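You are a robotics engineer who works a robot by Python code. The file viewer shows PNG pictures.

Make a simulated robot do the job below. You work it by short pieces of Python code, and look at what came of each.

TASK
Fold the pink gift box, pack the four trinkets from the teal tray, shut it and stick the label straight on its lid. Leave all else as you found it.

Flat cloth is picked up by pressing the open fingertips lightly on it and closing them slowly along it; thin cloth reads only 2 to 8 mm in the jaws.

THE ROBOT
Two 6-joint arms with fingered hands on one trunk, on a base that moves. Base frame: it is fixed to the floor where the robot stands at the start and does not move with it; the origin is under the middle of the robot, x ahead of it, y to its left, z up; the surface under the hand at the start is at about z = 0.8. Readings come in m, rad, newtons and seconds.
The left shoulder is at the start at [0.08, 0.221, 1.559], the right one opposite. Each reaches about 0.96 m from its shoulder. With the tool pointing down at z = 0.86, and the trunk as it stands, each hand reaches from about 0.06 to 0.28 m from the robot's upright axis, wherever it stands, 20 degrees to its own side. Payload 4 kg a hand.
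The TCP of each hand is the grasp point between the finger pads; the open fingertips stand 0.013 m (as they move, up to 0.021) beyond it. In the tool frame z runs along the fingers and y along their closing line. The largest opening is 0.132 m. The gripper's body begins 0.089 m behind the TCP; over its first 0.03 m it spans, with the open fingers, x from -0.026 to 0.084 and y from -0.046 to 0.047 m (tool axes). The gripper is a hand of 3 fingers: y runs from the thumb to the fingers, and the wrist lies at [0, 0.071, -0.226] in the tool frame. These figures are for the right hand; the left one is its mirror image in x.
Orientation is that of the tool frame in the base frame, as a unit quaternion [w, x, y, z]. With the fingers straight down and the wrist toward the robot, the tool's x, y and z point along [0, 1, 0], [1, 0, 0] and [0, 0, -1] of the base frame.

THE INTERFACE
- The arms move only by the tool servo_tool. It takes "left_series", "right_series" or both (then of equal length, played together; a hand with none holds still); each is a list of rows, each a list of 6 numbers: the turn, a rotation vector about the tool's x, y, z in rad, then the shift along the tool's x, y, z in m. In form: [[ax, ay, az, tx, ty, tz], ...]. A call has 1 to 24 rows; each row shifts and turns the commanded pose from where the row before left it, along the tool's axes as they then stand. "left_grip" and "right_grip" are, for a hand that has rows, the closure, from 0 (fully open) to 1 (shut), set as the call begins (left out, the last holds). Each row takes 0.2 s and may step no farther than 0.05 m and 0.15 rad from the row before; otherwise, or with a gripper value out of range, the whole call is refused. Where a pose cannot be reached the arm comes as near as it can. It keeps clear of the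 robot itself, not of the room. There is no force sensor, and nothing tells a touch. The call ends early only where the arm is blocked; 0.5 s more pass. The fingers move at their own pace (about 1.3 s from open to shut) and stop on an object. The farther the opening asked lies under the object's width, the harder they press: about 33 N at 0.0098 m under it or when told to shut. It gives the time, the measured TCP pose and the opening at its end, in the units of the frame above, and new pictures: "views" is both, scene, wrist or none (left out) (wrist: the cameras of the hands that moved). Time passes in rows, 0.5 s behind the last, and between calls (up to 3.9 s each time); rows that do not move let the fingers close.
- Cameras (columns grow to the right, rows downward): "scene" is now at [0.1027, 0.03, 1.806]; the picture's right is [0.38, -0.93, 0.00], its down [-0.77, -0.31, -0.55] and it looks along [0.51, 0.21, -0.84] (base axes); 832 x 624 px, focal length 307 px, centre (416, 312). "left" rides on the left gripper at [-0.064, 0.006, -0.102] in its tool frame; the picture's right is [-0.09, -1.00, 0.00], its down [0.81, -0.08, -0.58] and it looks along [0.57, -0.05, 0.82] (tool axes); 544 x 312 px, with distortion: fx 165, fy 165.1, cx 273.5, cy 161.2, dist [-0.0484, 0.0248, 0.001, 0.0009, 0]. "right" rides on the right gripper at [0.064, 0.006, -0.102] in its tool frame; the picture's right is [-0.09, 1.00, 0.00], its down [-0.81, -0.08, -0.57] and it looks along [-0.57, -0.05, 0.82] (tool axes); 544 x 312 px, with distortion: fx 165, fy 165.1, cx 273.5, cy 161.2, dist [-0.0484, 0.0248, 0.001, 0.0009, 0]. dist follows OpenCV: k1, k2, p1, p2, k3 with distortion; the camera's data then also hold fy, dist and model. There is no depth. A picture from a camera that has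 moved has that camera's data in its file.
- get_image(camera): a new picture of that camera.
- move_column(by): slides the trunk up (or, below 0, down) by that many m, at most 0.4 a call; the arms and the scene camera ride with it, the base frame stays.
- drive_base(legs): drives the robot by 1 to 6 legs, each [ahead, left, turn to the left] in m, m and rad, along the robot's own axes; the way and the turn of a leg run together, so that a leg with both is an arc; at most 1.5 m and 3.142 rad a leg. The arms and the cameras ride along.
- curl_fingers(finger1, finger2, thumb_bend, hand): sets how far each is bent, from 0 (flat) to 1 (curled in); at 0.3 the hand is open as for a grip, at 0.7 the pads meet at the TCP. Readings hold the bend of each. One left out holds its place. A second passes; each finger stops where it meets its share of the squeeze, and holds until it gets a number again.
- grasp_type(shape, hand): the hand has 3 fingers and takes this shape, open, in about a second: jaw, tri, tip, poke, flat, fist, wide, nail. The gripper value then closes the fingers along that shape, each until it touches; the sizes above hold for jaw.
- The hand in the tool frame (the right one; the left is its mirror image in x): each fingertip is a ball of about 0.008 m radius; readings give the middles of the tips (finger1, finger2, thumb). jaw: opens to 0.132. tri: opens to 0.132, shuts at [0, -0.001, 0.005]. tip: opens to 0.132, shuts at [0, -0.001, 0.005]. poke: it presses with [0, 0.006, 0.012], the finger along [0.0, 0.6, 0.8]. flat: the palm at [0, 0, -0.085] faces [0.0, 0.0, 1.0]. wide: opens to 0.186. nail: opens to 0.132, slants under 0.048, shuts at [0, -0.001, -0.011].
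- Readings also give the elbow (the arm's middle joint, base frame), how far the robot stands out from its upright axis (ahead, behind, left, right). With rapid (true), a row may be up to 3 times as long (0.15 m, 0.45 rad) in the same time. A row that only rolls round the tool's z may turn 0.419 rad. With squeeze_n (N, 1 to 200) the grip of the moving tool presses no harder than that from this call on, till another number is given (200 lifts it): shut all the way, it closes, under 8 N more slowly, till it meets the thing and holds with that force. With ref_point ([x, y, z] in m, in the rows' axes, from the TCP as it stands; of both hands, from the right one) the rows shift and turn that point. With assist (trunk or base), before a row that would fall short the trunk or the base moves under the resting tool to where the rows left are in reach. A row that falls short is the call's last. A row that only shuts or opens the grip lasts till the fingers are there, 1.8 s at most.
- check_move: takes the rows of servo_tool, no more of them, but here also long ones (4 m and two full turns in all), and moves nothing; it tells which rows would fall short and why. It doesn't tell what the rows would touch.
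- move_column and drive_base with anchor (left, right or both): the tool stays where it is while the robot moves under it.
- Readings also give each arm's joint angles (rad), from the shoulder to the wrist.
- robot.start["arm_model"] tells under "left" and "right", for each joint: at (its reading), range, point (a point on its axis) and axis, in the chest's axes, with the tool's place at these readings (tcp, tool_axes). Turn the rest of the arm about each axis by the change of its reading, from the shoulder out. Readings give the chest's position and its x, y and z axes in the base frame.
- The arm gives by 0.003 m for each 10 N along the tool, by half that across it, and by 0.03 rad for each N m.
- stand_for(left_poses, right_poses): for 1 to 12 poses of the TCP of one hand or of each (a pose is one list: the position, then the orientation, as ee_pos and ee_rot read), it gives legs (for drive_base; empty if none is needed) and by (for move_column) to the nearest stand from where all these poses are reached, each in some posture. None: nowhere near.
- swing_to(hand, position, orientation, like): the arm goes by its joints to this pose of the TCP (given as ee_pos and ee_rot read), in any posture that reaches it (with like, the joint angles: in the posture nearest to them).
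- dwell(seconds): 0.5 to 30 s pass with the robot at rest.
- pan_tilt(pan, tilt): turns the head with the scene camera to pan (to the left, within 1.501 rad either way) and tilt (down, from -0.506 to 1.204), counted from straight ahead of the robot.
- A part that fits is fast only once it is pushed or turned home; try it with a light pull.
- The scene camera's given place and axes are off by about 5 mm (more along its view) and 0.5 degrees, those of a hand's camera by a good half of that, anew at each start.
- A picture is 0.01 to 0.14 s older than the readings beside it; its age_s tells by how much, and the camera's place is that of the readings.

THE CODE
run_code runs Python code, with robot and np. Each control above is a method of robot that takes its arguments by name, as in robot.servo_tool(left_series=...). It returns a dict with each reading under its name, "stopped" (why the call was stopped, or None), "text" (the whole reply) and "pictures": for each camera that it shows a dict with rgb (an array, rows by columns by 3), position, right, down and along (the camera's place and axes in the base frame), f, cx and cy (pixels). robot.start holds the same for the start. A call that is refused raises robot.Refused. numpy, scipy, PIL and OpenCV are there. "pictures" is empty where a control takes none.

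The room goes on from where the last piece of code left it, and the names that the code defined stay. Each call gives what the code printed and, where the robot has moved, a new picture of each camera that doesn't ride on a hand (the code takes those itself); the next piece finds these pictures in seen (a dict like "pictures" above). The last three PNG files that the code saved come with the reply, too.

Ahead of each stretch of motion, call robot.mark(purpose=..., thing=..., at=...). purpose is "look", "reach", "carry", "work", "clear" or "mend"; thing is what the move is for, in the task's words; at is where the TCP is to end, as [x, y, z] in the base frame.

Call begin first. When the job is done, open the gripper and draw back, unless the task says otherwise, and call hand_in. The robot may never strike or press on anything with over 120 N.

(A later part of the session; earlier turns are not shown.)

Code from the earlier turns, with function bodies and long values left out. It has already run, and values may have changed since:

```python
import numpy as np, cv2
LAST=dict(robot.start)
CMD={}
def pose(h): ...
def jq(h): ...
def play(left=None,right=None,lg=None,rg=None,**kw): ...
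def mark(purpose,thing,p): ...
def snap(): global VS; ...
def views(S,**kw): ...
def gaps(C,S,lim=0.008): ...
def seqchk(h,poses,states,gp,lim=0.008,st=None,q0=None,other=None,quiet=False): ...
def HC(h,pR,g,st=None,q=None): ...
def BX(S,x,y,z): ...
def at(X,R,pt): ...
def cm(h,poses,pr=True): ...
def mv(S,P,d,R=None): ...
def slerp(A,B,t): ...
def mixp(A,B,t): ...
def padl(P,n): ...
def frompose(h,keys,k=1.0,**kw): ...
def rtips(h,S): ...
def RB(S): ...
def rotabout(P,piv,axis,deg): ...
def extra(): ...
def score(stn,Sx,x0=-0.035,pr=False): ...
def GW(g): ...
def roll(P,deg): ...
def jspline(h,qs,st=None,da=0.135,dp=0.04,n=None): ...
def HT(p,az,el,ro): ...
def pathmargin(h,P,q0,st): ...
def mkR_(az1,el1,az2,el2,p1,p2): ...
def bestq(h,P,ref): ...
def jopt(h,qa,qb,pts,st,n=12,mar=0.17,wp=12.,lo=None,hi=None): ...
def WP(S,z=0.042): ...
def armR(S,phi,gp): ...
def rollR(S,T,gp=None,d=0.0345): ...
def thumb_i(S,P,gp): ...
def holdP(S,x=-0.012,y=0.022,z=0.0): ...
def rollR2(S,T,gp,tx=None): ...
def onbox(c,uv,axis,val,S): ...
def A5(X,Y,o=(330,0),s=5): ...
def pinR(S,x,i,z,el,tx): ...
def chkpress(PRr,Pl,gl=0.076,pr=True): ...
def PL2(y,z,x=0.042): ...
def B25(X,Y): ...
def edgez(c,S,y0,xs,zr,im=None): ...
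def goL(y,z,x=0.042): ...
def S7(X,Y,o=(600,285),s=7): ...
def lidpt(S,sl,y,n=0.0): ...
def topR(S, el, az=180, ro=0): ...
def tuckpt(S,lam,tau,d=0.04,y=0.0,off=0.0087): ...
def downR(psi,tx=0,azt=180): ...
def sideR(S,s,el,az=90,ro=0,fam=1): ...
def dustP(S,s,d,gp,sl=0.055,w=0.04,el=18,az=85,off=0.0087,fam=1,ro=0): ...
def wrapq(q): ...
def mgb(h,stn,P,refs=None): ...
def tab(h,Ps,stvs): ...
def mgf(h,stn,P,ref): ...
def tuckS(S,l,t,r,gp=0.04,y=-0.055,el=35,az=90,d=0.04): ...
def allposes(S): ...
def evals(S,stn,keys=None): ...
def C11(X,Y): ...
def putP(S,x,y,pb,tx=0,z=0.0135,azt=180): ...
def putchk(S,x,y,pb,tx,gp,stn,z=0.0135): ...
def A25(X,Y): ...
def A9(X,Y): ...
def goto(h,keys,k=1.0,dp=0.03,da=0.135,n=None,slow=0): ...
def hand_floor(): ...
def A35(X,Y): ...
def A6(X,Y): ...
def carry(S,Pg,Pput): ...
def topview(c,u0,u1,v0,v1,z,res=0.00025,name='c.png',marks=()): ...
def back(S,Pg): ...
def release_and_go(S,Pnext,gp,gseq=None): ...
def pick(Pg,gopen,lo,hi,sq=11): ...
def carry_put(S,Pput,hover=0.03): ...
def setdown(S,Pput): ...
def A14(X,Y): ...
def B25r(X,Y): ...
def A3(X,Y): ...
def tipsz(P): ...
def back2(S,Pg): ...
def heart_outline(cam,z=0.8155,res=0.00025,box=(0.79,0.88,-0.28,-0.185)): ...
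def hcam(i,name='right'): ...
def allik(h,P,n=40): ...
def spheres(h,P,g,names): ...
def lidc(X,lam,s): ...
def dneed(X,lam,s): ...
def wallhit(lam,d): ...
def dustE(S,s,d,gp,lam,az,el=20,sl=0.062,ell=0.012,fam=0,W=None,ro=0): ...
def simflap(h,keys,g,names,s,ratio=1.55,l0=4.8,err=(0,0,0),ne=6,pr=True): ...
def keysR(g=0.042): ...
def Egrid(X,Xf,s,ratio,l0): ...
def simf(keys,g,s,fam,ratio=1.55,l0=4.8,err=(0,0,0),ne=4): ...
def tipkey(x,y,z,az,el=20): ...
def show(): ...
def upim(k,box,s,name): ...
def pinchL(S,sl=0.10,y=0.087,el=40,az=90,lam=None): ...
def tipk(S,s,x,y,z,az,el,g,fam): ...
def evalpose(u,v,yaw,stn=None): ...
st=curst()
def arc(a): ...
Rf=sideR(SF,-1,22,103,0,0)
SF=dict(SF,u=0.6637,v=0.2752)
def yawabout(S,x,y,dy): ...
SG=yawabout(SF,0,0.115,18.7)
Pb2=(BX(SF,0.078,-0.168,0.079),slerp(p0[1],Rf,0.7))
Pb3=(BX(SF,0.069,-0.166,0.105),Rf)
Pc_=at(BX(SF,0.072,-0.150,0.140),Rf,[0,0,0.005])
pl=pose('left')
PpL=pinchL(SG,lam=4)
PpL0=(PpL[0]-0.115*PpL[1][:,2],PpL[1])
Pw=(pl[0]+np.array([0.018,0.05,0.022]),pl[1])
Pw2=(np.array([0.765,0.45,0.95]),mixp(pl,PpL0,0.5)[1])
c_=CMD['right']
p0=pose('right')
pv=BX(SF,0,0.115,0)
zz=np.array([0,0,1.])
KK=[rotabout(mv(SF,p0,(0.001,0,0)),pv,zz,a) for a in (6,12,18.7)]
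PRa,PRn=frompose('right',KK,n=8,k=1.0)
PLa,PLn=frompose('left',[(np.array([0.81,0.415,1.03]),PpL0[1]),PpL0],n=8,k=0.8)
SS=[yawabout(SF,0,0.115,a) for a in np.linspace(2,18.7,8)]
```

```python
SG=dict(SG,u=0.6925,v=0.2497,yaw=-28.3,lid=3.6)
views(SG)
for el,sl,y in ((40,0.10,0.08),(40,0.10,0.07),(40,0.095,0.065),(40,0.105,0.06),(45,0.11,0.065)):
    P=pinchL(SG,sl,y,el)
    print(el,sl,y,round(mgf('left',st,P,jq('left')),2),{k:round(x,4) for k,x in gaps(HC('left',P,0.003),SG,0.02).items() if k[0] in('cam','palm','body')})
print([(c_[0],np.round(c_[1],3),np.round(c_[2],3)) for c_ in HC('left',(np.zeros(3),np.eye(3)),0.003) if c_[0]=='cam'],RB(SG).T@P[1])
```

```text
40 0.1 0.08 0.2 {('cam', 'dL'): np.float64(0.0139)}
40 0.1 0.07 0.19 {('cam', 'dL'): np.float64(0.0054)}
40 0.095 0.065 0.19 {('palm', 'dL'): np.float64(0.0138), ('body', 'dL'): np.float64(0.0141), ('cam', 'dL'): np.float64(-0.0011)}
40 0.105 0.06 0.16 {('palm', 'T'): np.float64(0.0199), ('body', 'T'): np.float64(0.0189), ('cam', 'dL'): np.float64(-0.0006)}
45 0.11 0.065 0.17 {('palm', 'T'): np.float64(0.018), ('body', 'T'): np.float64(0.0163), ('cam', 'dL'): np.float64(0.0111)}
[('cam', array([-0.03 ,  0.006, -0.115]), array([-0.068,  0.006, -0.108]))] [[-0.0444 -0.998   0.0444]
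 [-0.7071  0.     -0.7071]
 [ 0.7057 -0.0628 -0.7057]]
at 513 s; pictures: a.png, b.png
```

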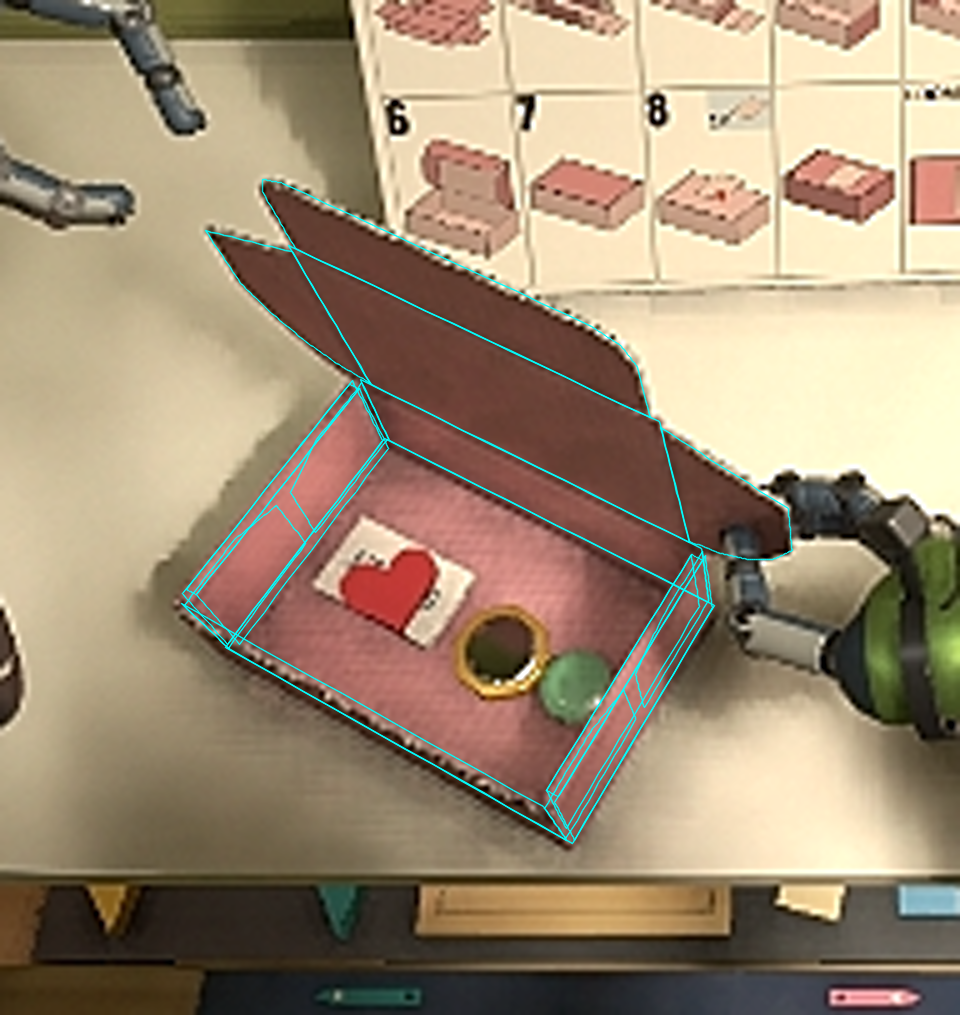

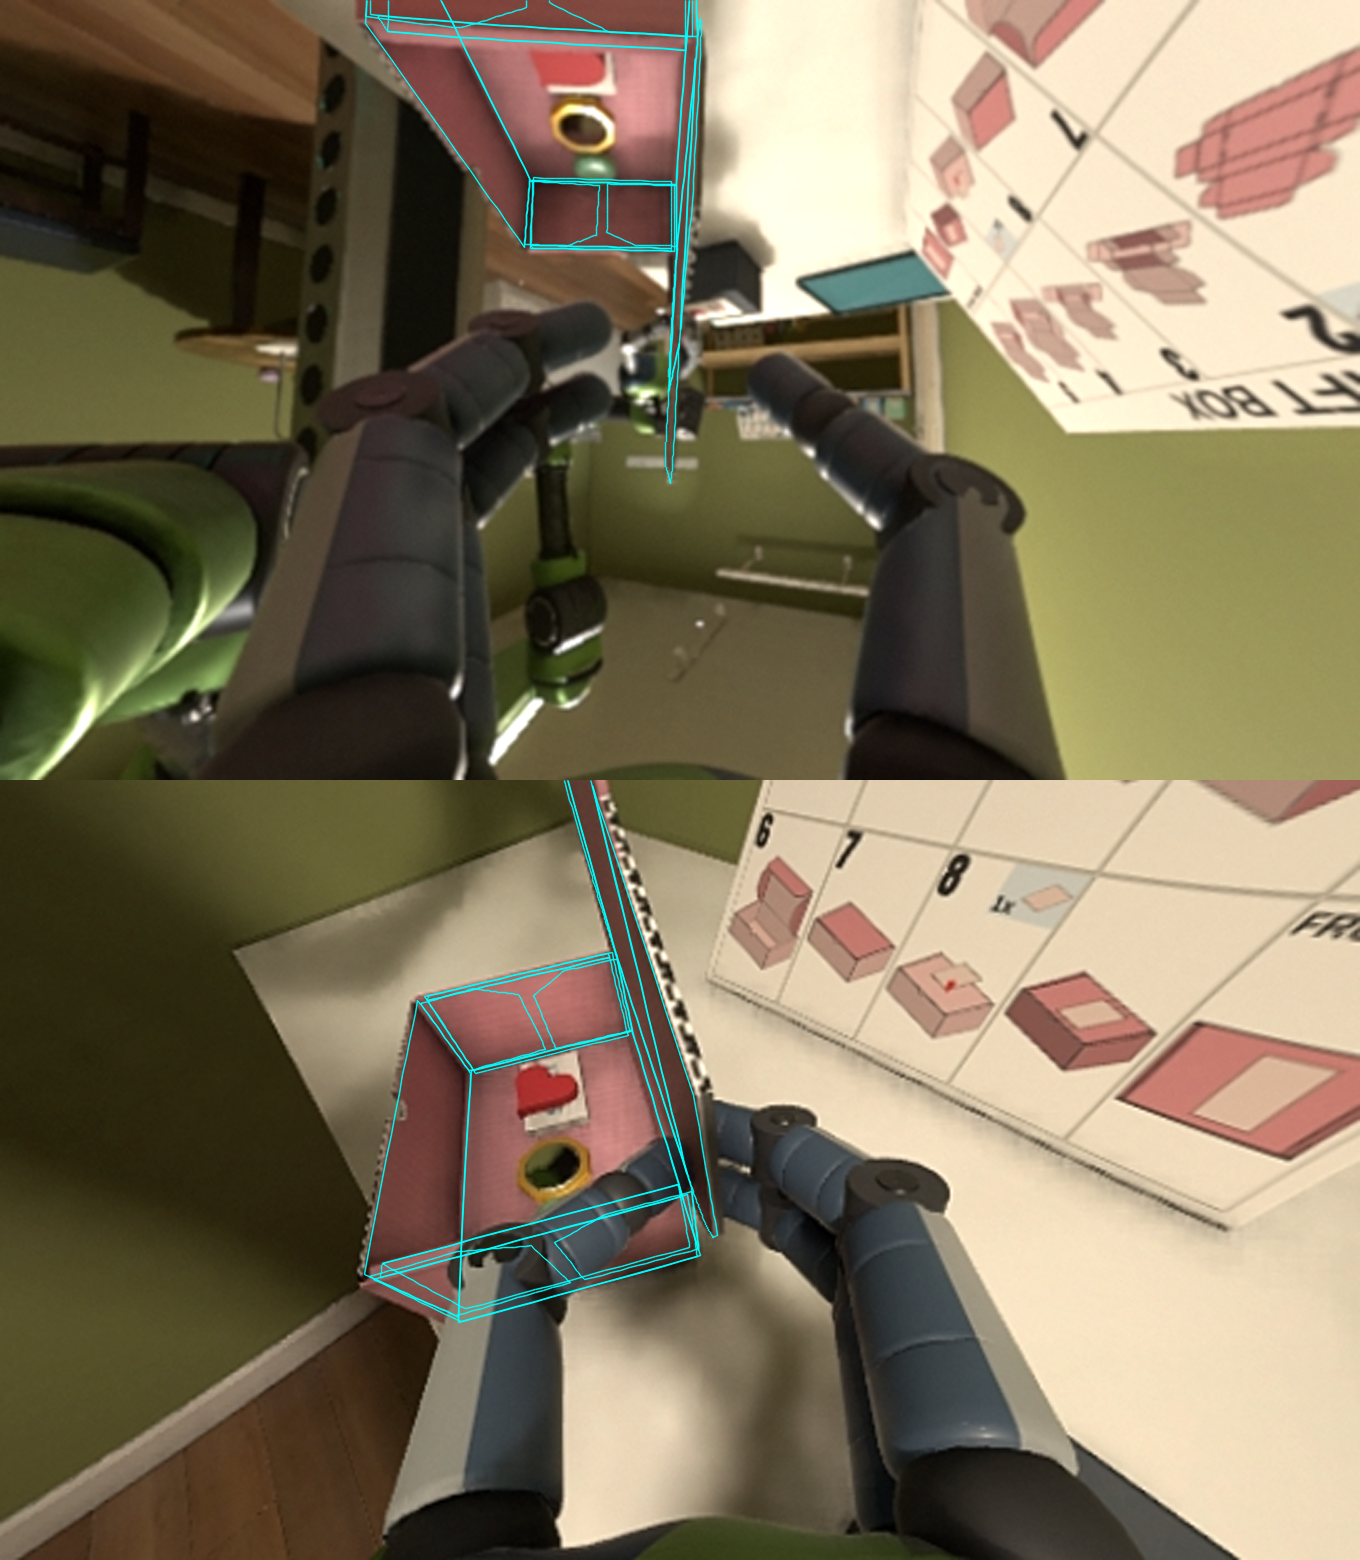

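```python
PpL=pinchL(SG,0.108,0.068,44,lam=3.0)
PLa,PLn=frompose('left',[(PpL[0]-0.06*PpL[1][:,2],PpL[1]),PpL],dp=0.03,k=0.85)
seqchk('left',PLn,[SG]*len(PLn),[0.04]*len(PLn),0.014)
if cm('left',PLa):
    mark('reach','pink gift box',PpL[0])
    play(left=PLa); extra(); print(rtips('left',SG))
    c_=CMD['left']
    if LAST['stopped'] is None and np.abs(pose('left')[0]-PpL[0]).max()<0.004:
        play(left=[c_],lg=1.0,squeeze_n=40); print(rtips('left',SG))
snap(); views(SG)
```

```text
left 6 rows; ikerr 0.0000 margin [1.36 1.5  1.02 1.71 0.17 0.13] max step 0.10 other (9,) q end [ 0.38  0.35  1.55  1.07 -1.72  2.84]
    ('cam', 'dL') rows 5-5 min 10.5 mm at 5
   CM: every row is in reach
left p [0.7916 0.2775 0.987 ] err mm [ 2.8 -1.5  0. ] deg [-0.1  0.2  0.1] gap 0.0392 q [ 0.38  0.34  1.56  1.07 -1.72  2.85]
right p [0.684  0.0817 0.9431] err mm [ 0.6 -3.3 -1.1] deg [-0.1 -0.2 -0.1] gap 0.0028 q [-0.17 -0.3   1.96  1.26 -1.46  0.38]
['t: 515.2'] None
[array([0.0463, 0.0757, 0.1714]), array([0.0466, 0.0589, 0.1888]), array([0.1034, 0.0683, 0.1834])]
left p [0.7915 0.2771 0.9865] err mm [ 2.7 -2.  -0.5] deg [-0.1  0.2  0.1] gap 0.0 q [ 0.38  0.34  1.56  1.07 -1.72  2.85]
right p [0.6837 0.0802 0.9446] err mm [ 0.3 -4.8  0.4] deg [-0.1 -0.2 -0.1] gap 0.0028 q [-0.17 -0.3   1.96  1.26 -1.46  0.38]
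[array([0.0663, 0.076 , 0.1713]), array([0.0643, 0.06  , 0.1895]), array([0.0779, 0.0689, 0.182 ])]
at 517 s; pictures: scene, a.png, b.png
```

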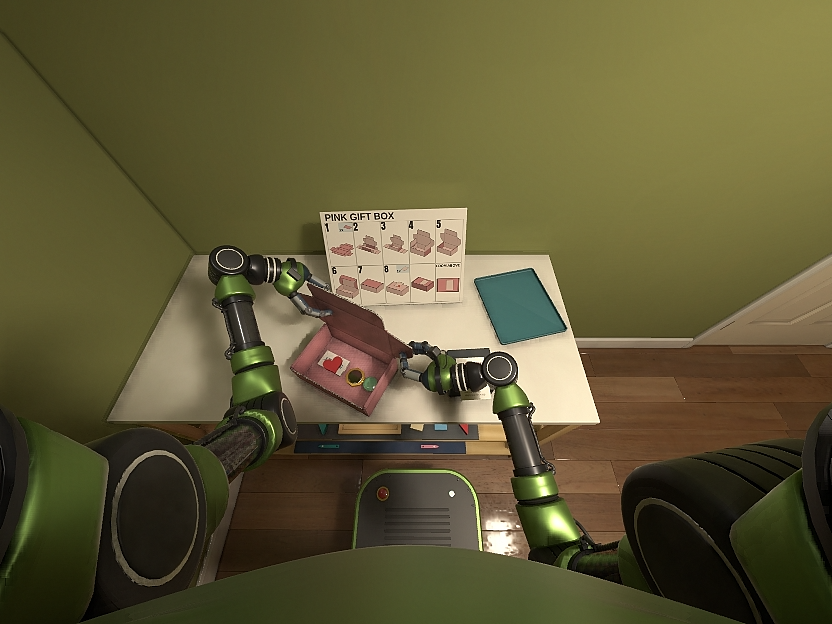

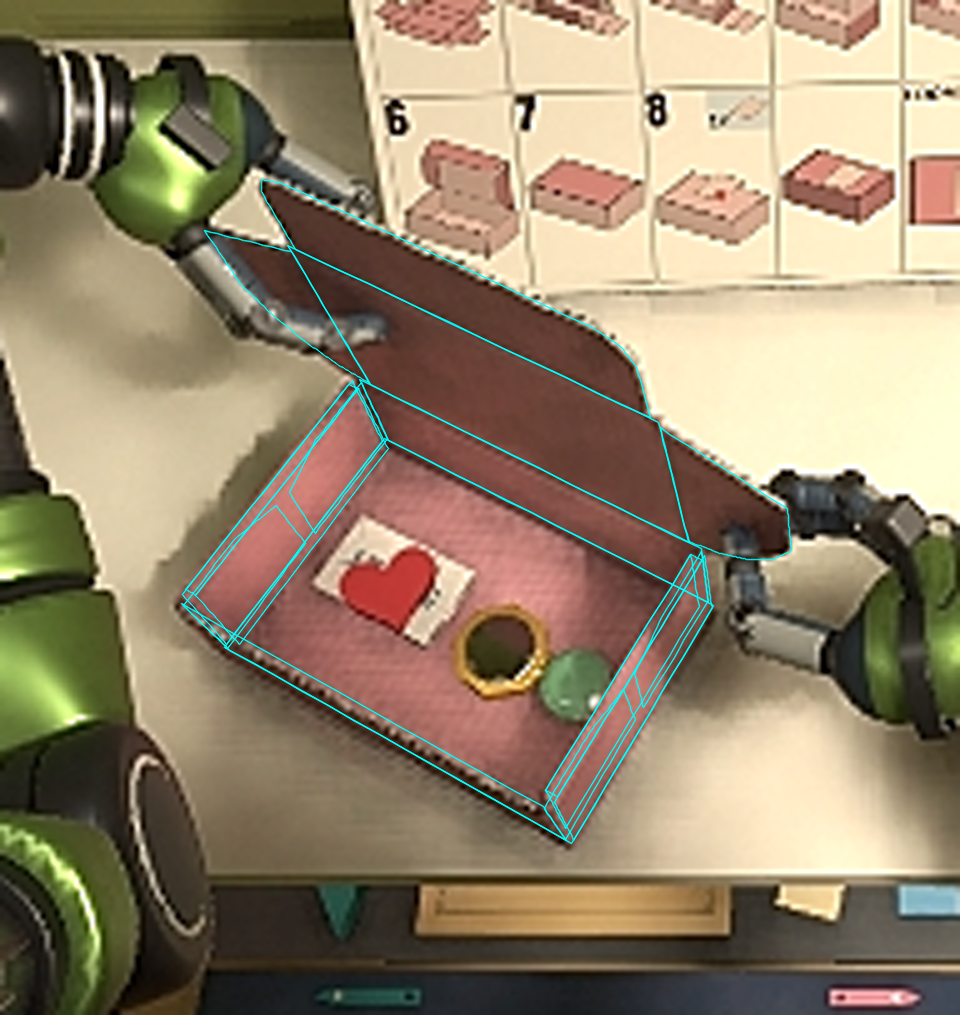

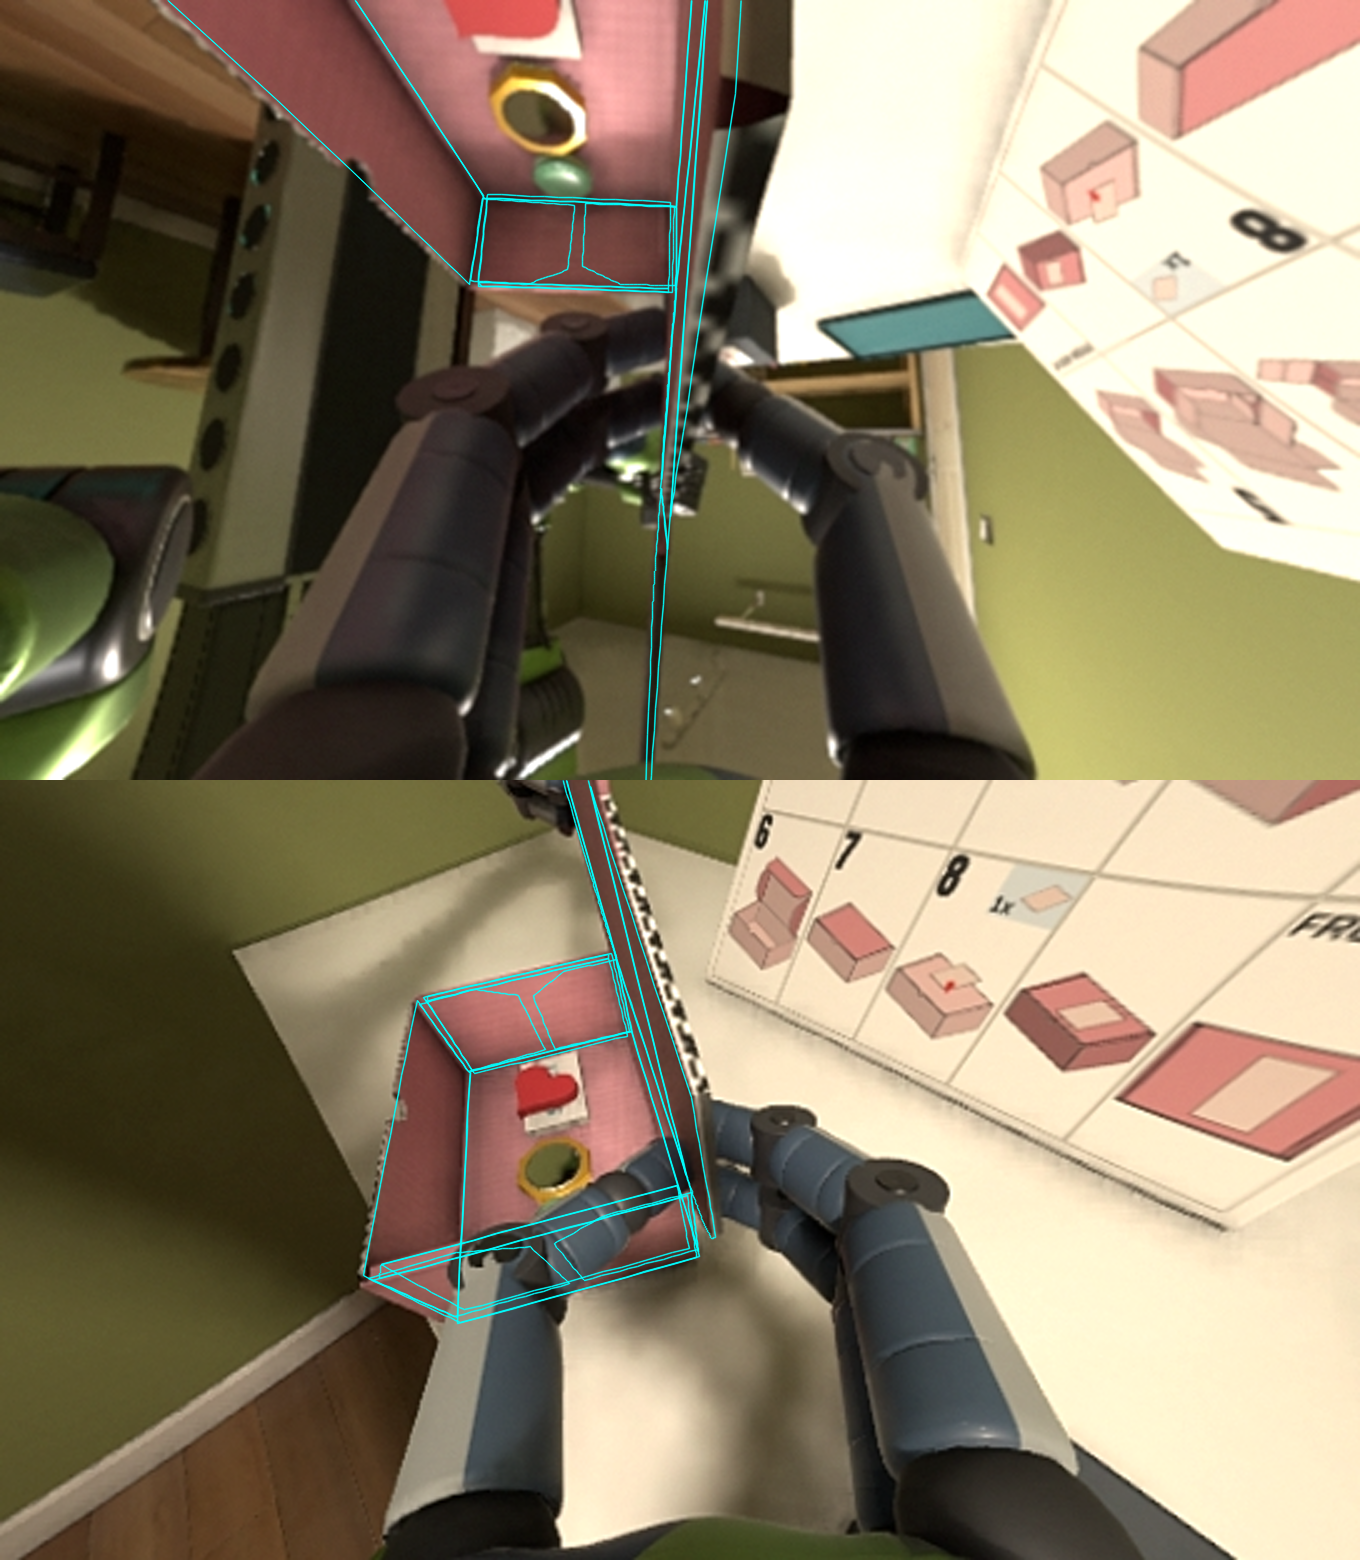

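```python
SD=dict(SG,lid=0.0); g=0.04
V2=np.array([[0.105,-0.159,0.156,106],[0.088,-0.160,0.156,110],[0.073,-0.160,0.156,116],[0.058,-0.157,0.156,122],[0.045,-0.149,0.156,126],[0.035,-0.137,0.157,124],[0.031,-0.122,0.159,115],[0.034,-0.108,0.161,101],[0.038,-0.095,0.162,94],[0.041,-0.082,0.163,92],[0.043,-0.070,0.163,92]])
KR=[tipkey(*v) for v in V2]
for err in ((0,0,0),(0.004,0,0),(-0.004,0,0),(0,0.004,0),(0,-0.004,0)):
    o=simf(KR,g,-1,0,100,l0=0,err=err)[3::4];print(err,' '.join('%.0f/%.0f(%.0f)'%(a,b,c_*1000) for a,b,c_ in o))
ds=[0,11,26,41,57,73,90,109,125,137,146]
seqchk('right',KR,[dict(SD,dR=d) for d in ds],[g]*len(KR),0.012,q0=jq('right'))
KA=[tipkey(0.047,-0.184,0.146,103),tipkey(0.076,-0.197,0.152,103),tipkey(0.105,-0.181,0.156,104),KR[0]]
PRa,PRn=frompose('right',KA,dp=0.02,k=0.8)
print(len(PRa)); seqchk('right',PRn,[SD]*len(PRn),[g]*len(PRn),0.012)
```

```text
(0, 0, 0) 0/14(13) 0/27(15) 0/39(14) 0/51(15) 0/64(17) 0/83(20) -0/102(24) -1/120(25) -2/135(21) -2/146(14)
(0.004, 0, 0) 0/11(12) 0/24(15) 0/38(16) 0/51(18) 0/63(20) 0/82(24) -0/103(28) -2/123(29) -2/139(24) -2/150(17)
(-0.004, 0, 0) 0/17(14) 0/30(14) 0/40(13) 0/53(13) 0/65(14) 0/83(16) -0/101(20) -1/118(22) -2/132(18) -2/142(11)
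(0, 0.004, 0) 0/17(17) 0/29(19) 0/43(18) 0/55(18) 0/68(20) 0/88(21) -0/107(24) -2/124(23) -2/138(18) -2/148(11)
(0, -0.004, 0) 0/12(9) 0/24(11) 0/34(11) 0/48(12) 0/60(15) 0/78(19) 0/96(25) -1/115(27) -2/131(23) -2/143(17)
right 11 rows; ikerr 0.0001 margin [1.4  0.65 0.45 1.56 0.45 2.42] max step 0.35 other (9,) q end [-0.28 -0.06  1.79  1.3  -1.54  0.4 ]
    ('th1', 'dR') rows 0-5 min -6.7 mm at 1
    ('th2', 'dR') rows 0-10 min -5.2 mm at 1
    ('f12', 'lid') rows 7-10 min 3.3 mm at 7
    ('f12', 'dR') rows 7-7 min 5.7 mm at 7
    ('f22', 'lid') rows 7-10 min 5.1 mm at 8
    ('f22', 'dR') rows 7-8 min 8.7 mm at 7
8
right 8 rows; ikerr 0.0000 margin [1.73 0.8  0.57 1.55 0.33 2.63] max step 0.07 other (9,) q end [-0.02 -0.22  1.92  1.3  -1.55  0.37]
    ('f12', 'dR') rows 0-1 min 9.7 mm at 0
    ('f22', 'dR') rows 0-0 min 8.0 mm at 0
    ('th2', 'dR') rows 4-7 min -1.1 mm at 7
    ('th1', 'dR') rows 6-7 min -2.6 mm at 7
at 517 s; pictures: none, as the robot has not moved
```

```python
V2[0,0]=0.111; KR=[tipkey(*v) for v in V2]
KA=[tipkey(0.047,-0.184,0.146,103),tipkey(0.078,-0.200,0.152,103),tipkey(0.110,-0.182,0.156,104),KR[0]]
PRa,PRn=frompose('right',KA,dp=0.022,k=0.8)
cl=CMD['left'];cr=CMD['right']
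Xp=pose('left')[0]+pose('left')[1]@np.array([0,0,0.005])
L=[mv(SG,cl,(0,0,-0.003)),mv(SG,cl,(0.001,0,-0.005))]
Lf=mv(SG,rotabout(cl,Xp,RB(SG)[:,1],3.0),(0.0055,0,-0.0085))
L+=[mixp(L[-1],Lf,t) for t in (0.35,0.7,1.0)]
R_=[cr,cr]+PRa
if cm('right',R_):
    mark('reach','pink gift box',PRn[-1][0])
    play(left=padl(L,len(R_)),right=R_,rg=GW(0.04),squeeze_n=40); extra()
    print(rtips('left',SG),rtips('right',SG))
snap(); views(SD)
```

```text
CM: every row is in reach
left p [0.7961 0.2756 0.9857] err mm [ 2.3 -0.8  7.1] deg [-0.  -0.  -0.1] gap 0.0002 q [ 0.36  0.37  1.53  1.03 -1.73  2.87]
right p [0.7328 0.035  0.9604] err mm [ 0.  -3.   0.4] deg [0.1 0.2 0.1] gap 0.0391 q [-0.   -0.21  1.92  1.3  -1.57  0.37]
['t: 519.8'] None
[array([0.0698, 0.0774, 0.1725]), array([0.0693, 0.0609, 0.1891]), array([0.0825, 0.0697, 0.181 ])] [array([ 0.1673, -0.169 ,  0.1668]), array([ 0.1646, -0.1768,  0.1449]), array([ 0.11  , -0.1582,  0.157 ])]
at 520 s; pictures: scene, a.png, b.png
```

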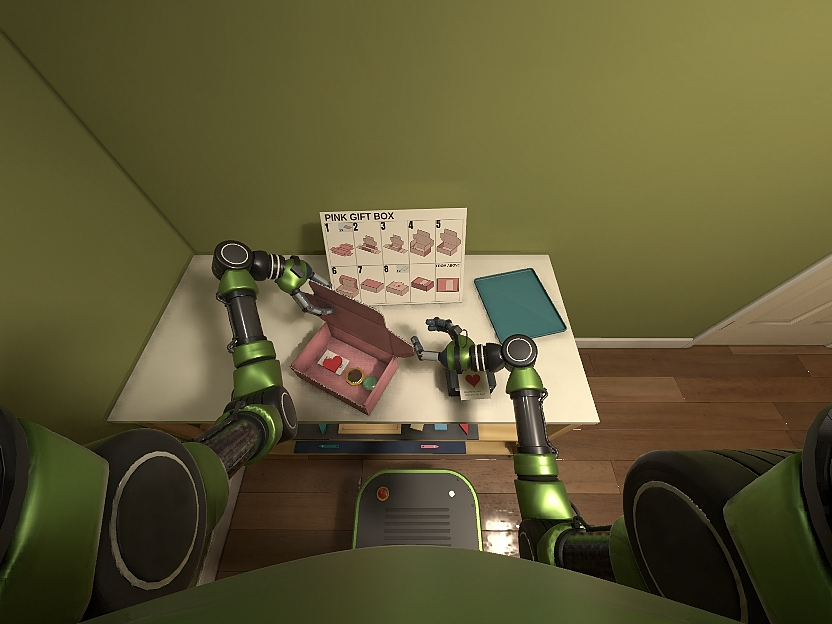

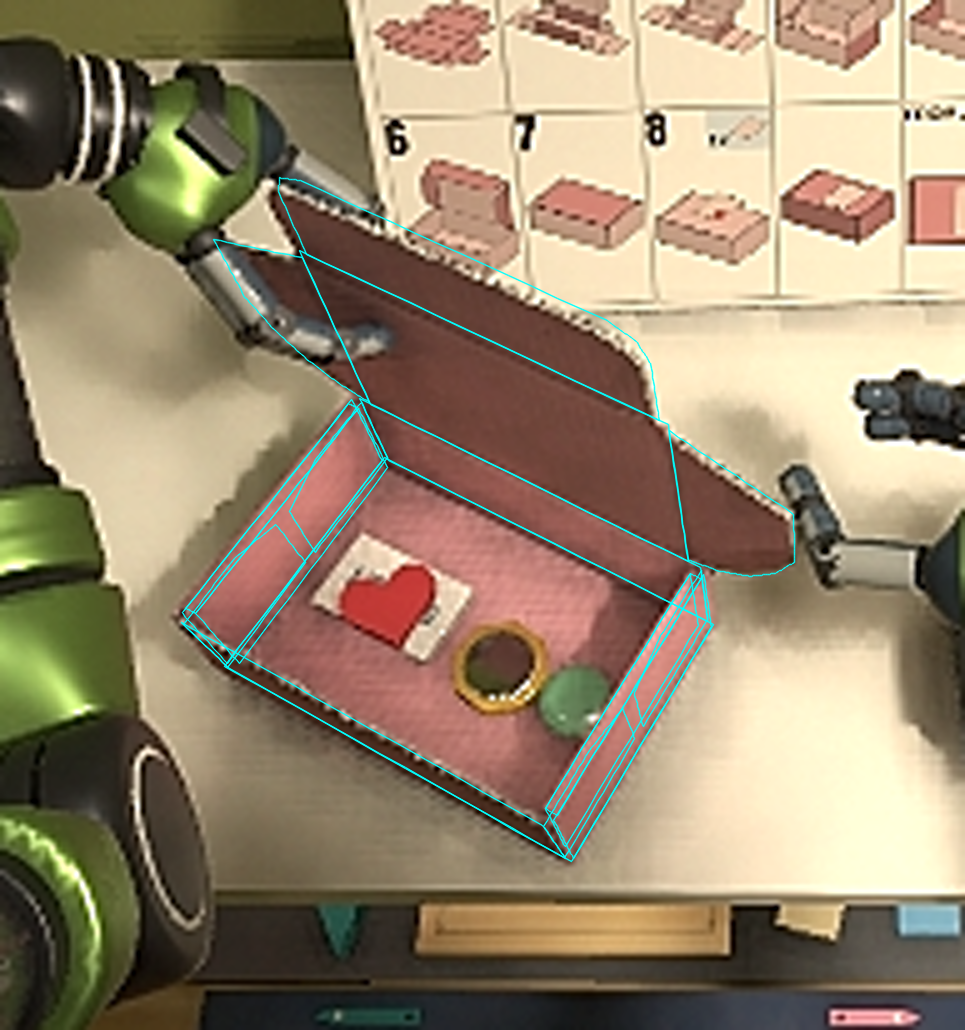

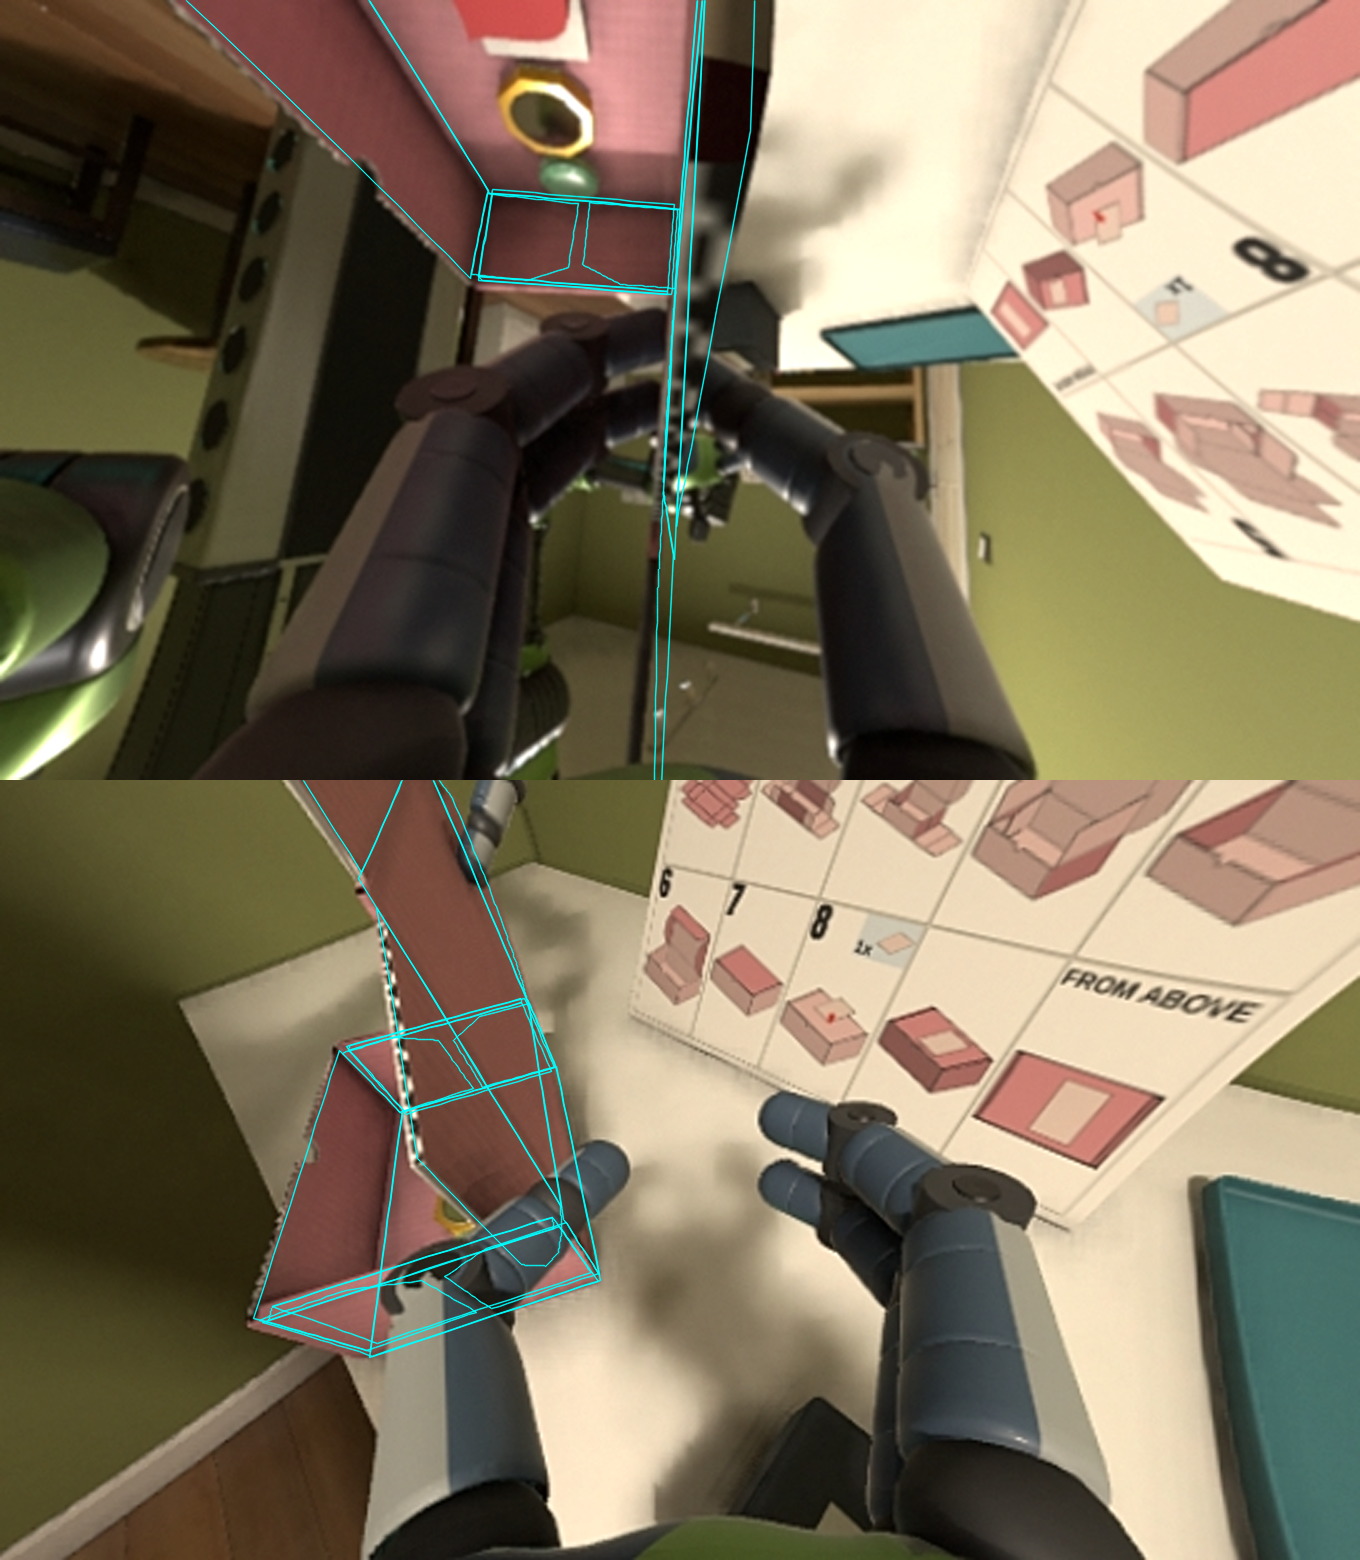

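```python
PRa,PRn=frompose('right',KR[1:4],dp=0.014,da=0.08,k=1.0)
if cm('right',PRa):
    mark('work','pink gift box',KR[-1][0])
    play(right=PRa); extra(); print(rtips('left',SG),rtips('right',SG))
snap(); views(dict(SD,dR=39))
```

```text
CM: every row is in reach
left p [0.7959 0.2757 0.9855] err mm [ 2.1 -0.6  6.9] deg [-0.  -0.  -0.4] gap 0.0003 q [ 0.36  0.37  1.52  1.03 -1.74  2.87]
right p [0.6802 0.057  0.9601] err mm [-0.  -2.9  0.1] deg [ 0.1 -0.2  0. ] gap 0.0386 q [-0.28 -0.47  2.1   1.22 -1.02  0.47]
['t: 521.5'] None
[array([0.0695, 0.0774, 0.1723]), array([0.0685, 0.0615, 0.1889]), array([0.0823, 0.0697, 0.1808])] [array([ 0.1096, -0.1829,  0.1666]), array([ 0.105 , -0.1896,  0.1447]), array([ 0.0589, -0.1566,  0.1559])]
at 522 s; pictures: scene, a.png, b.png
```

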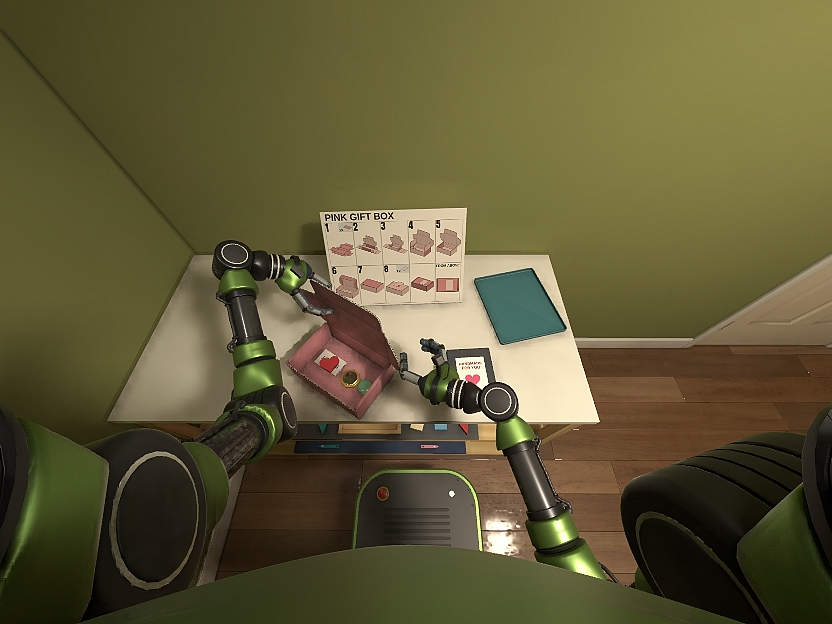

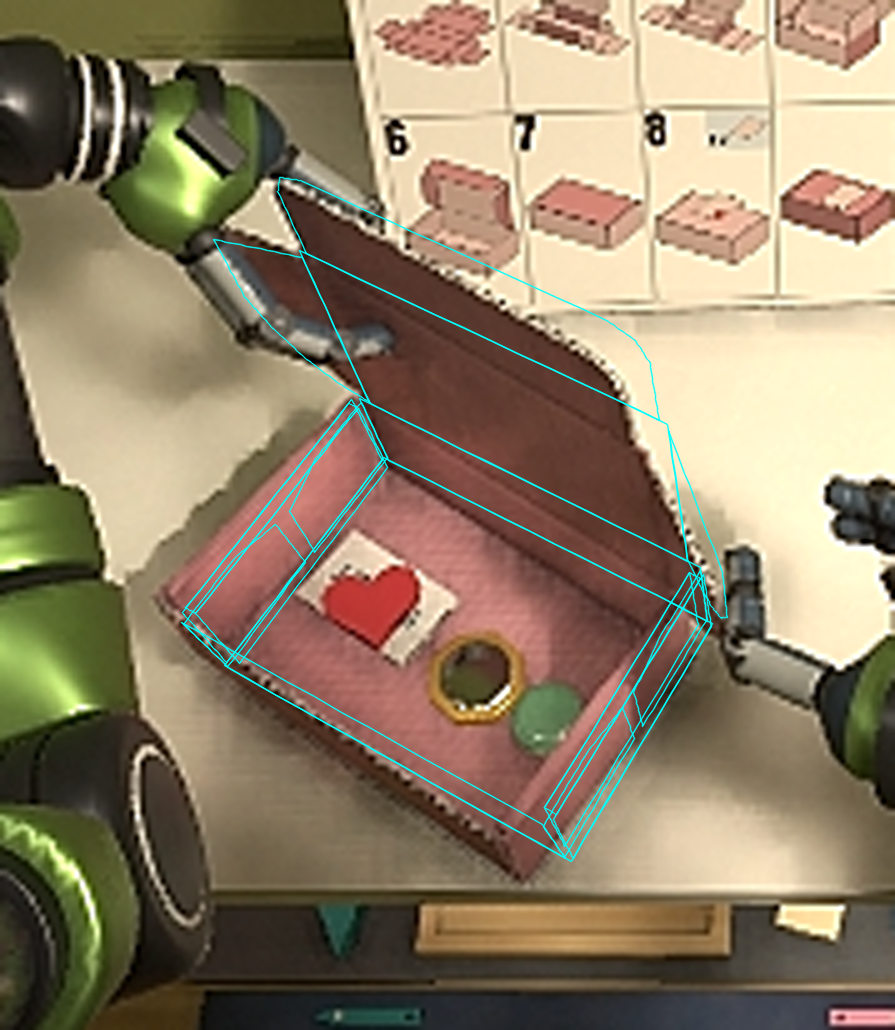

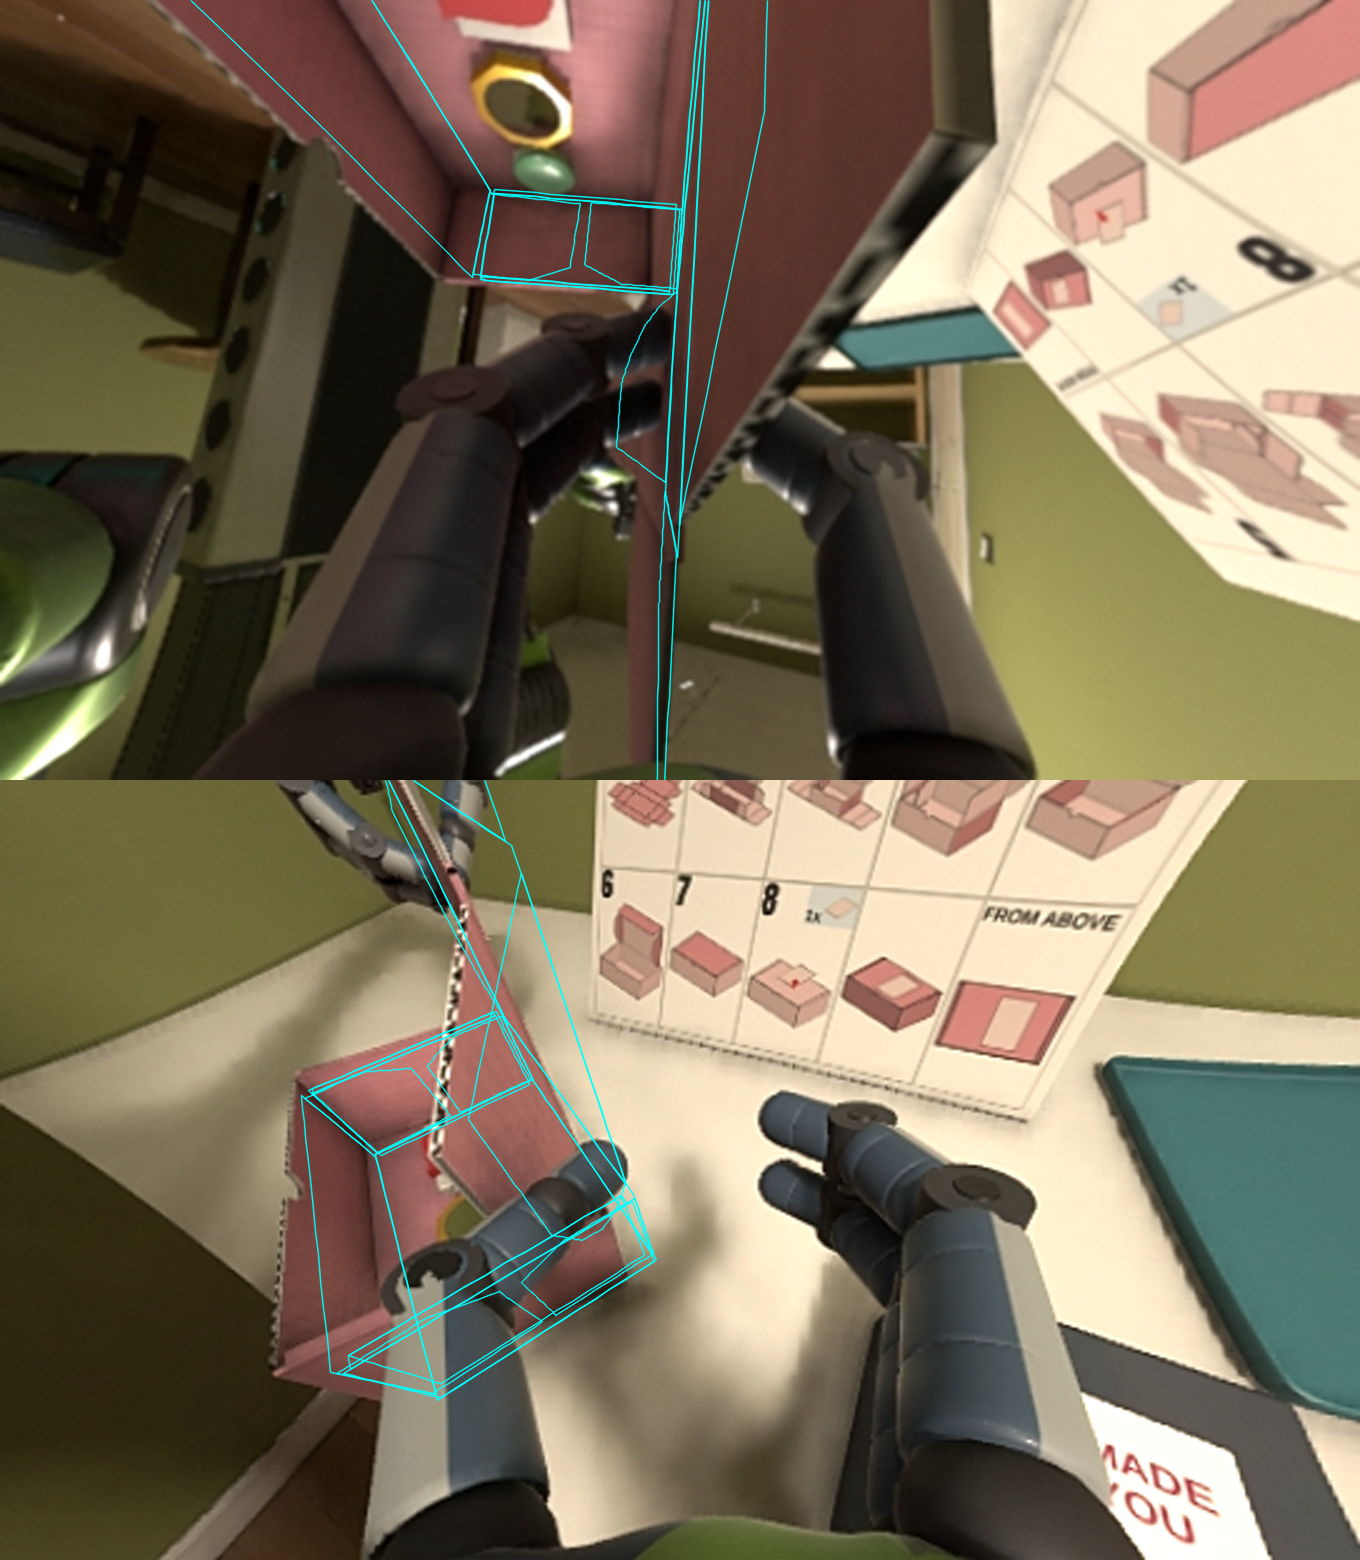

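```python
upim('right',(80,0,280,260),5,'/tmp/r.png'); upim('scene',(275,270,420,425),7,'/tmp/s.png'); upim('left',(80,0,420,230),4,'/tmp/l.png')
```

```text
at 522 s; pictures: r.png, s.png, l.png
```

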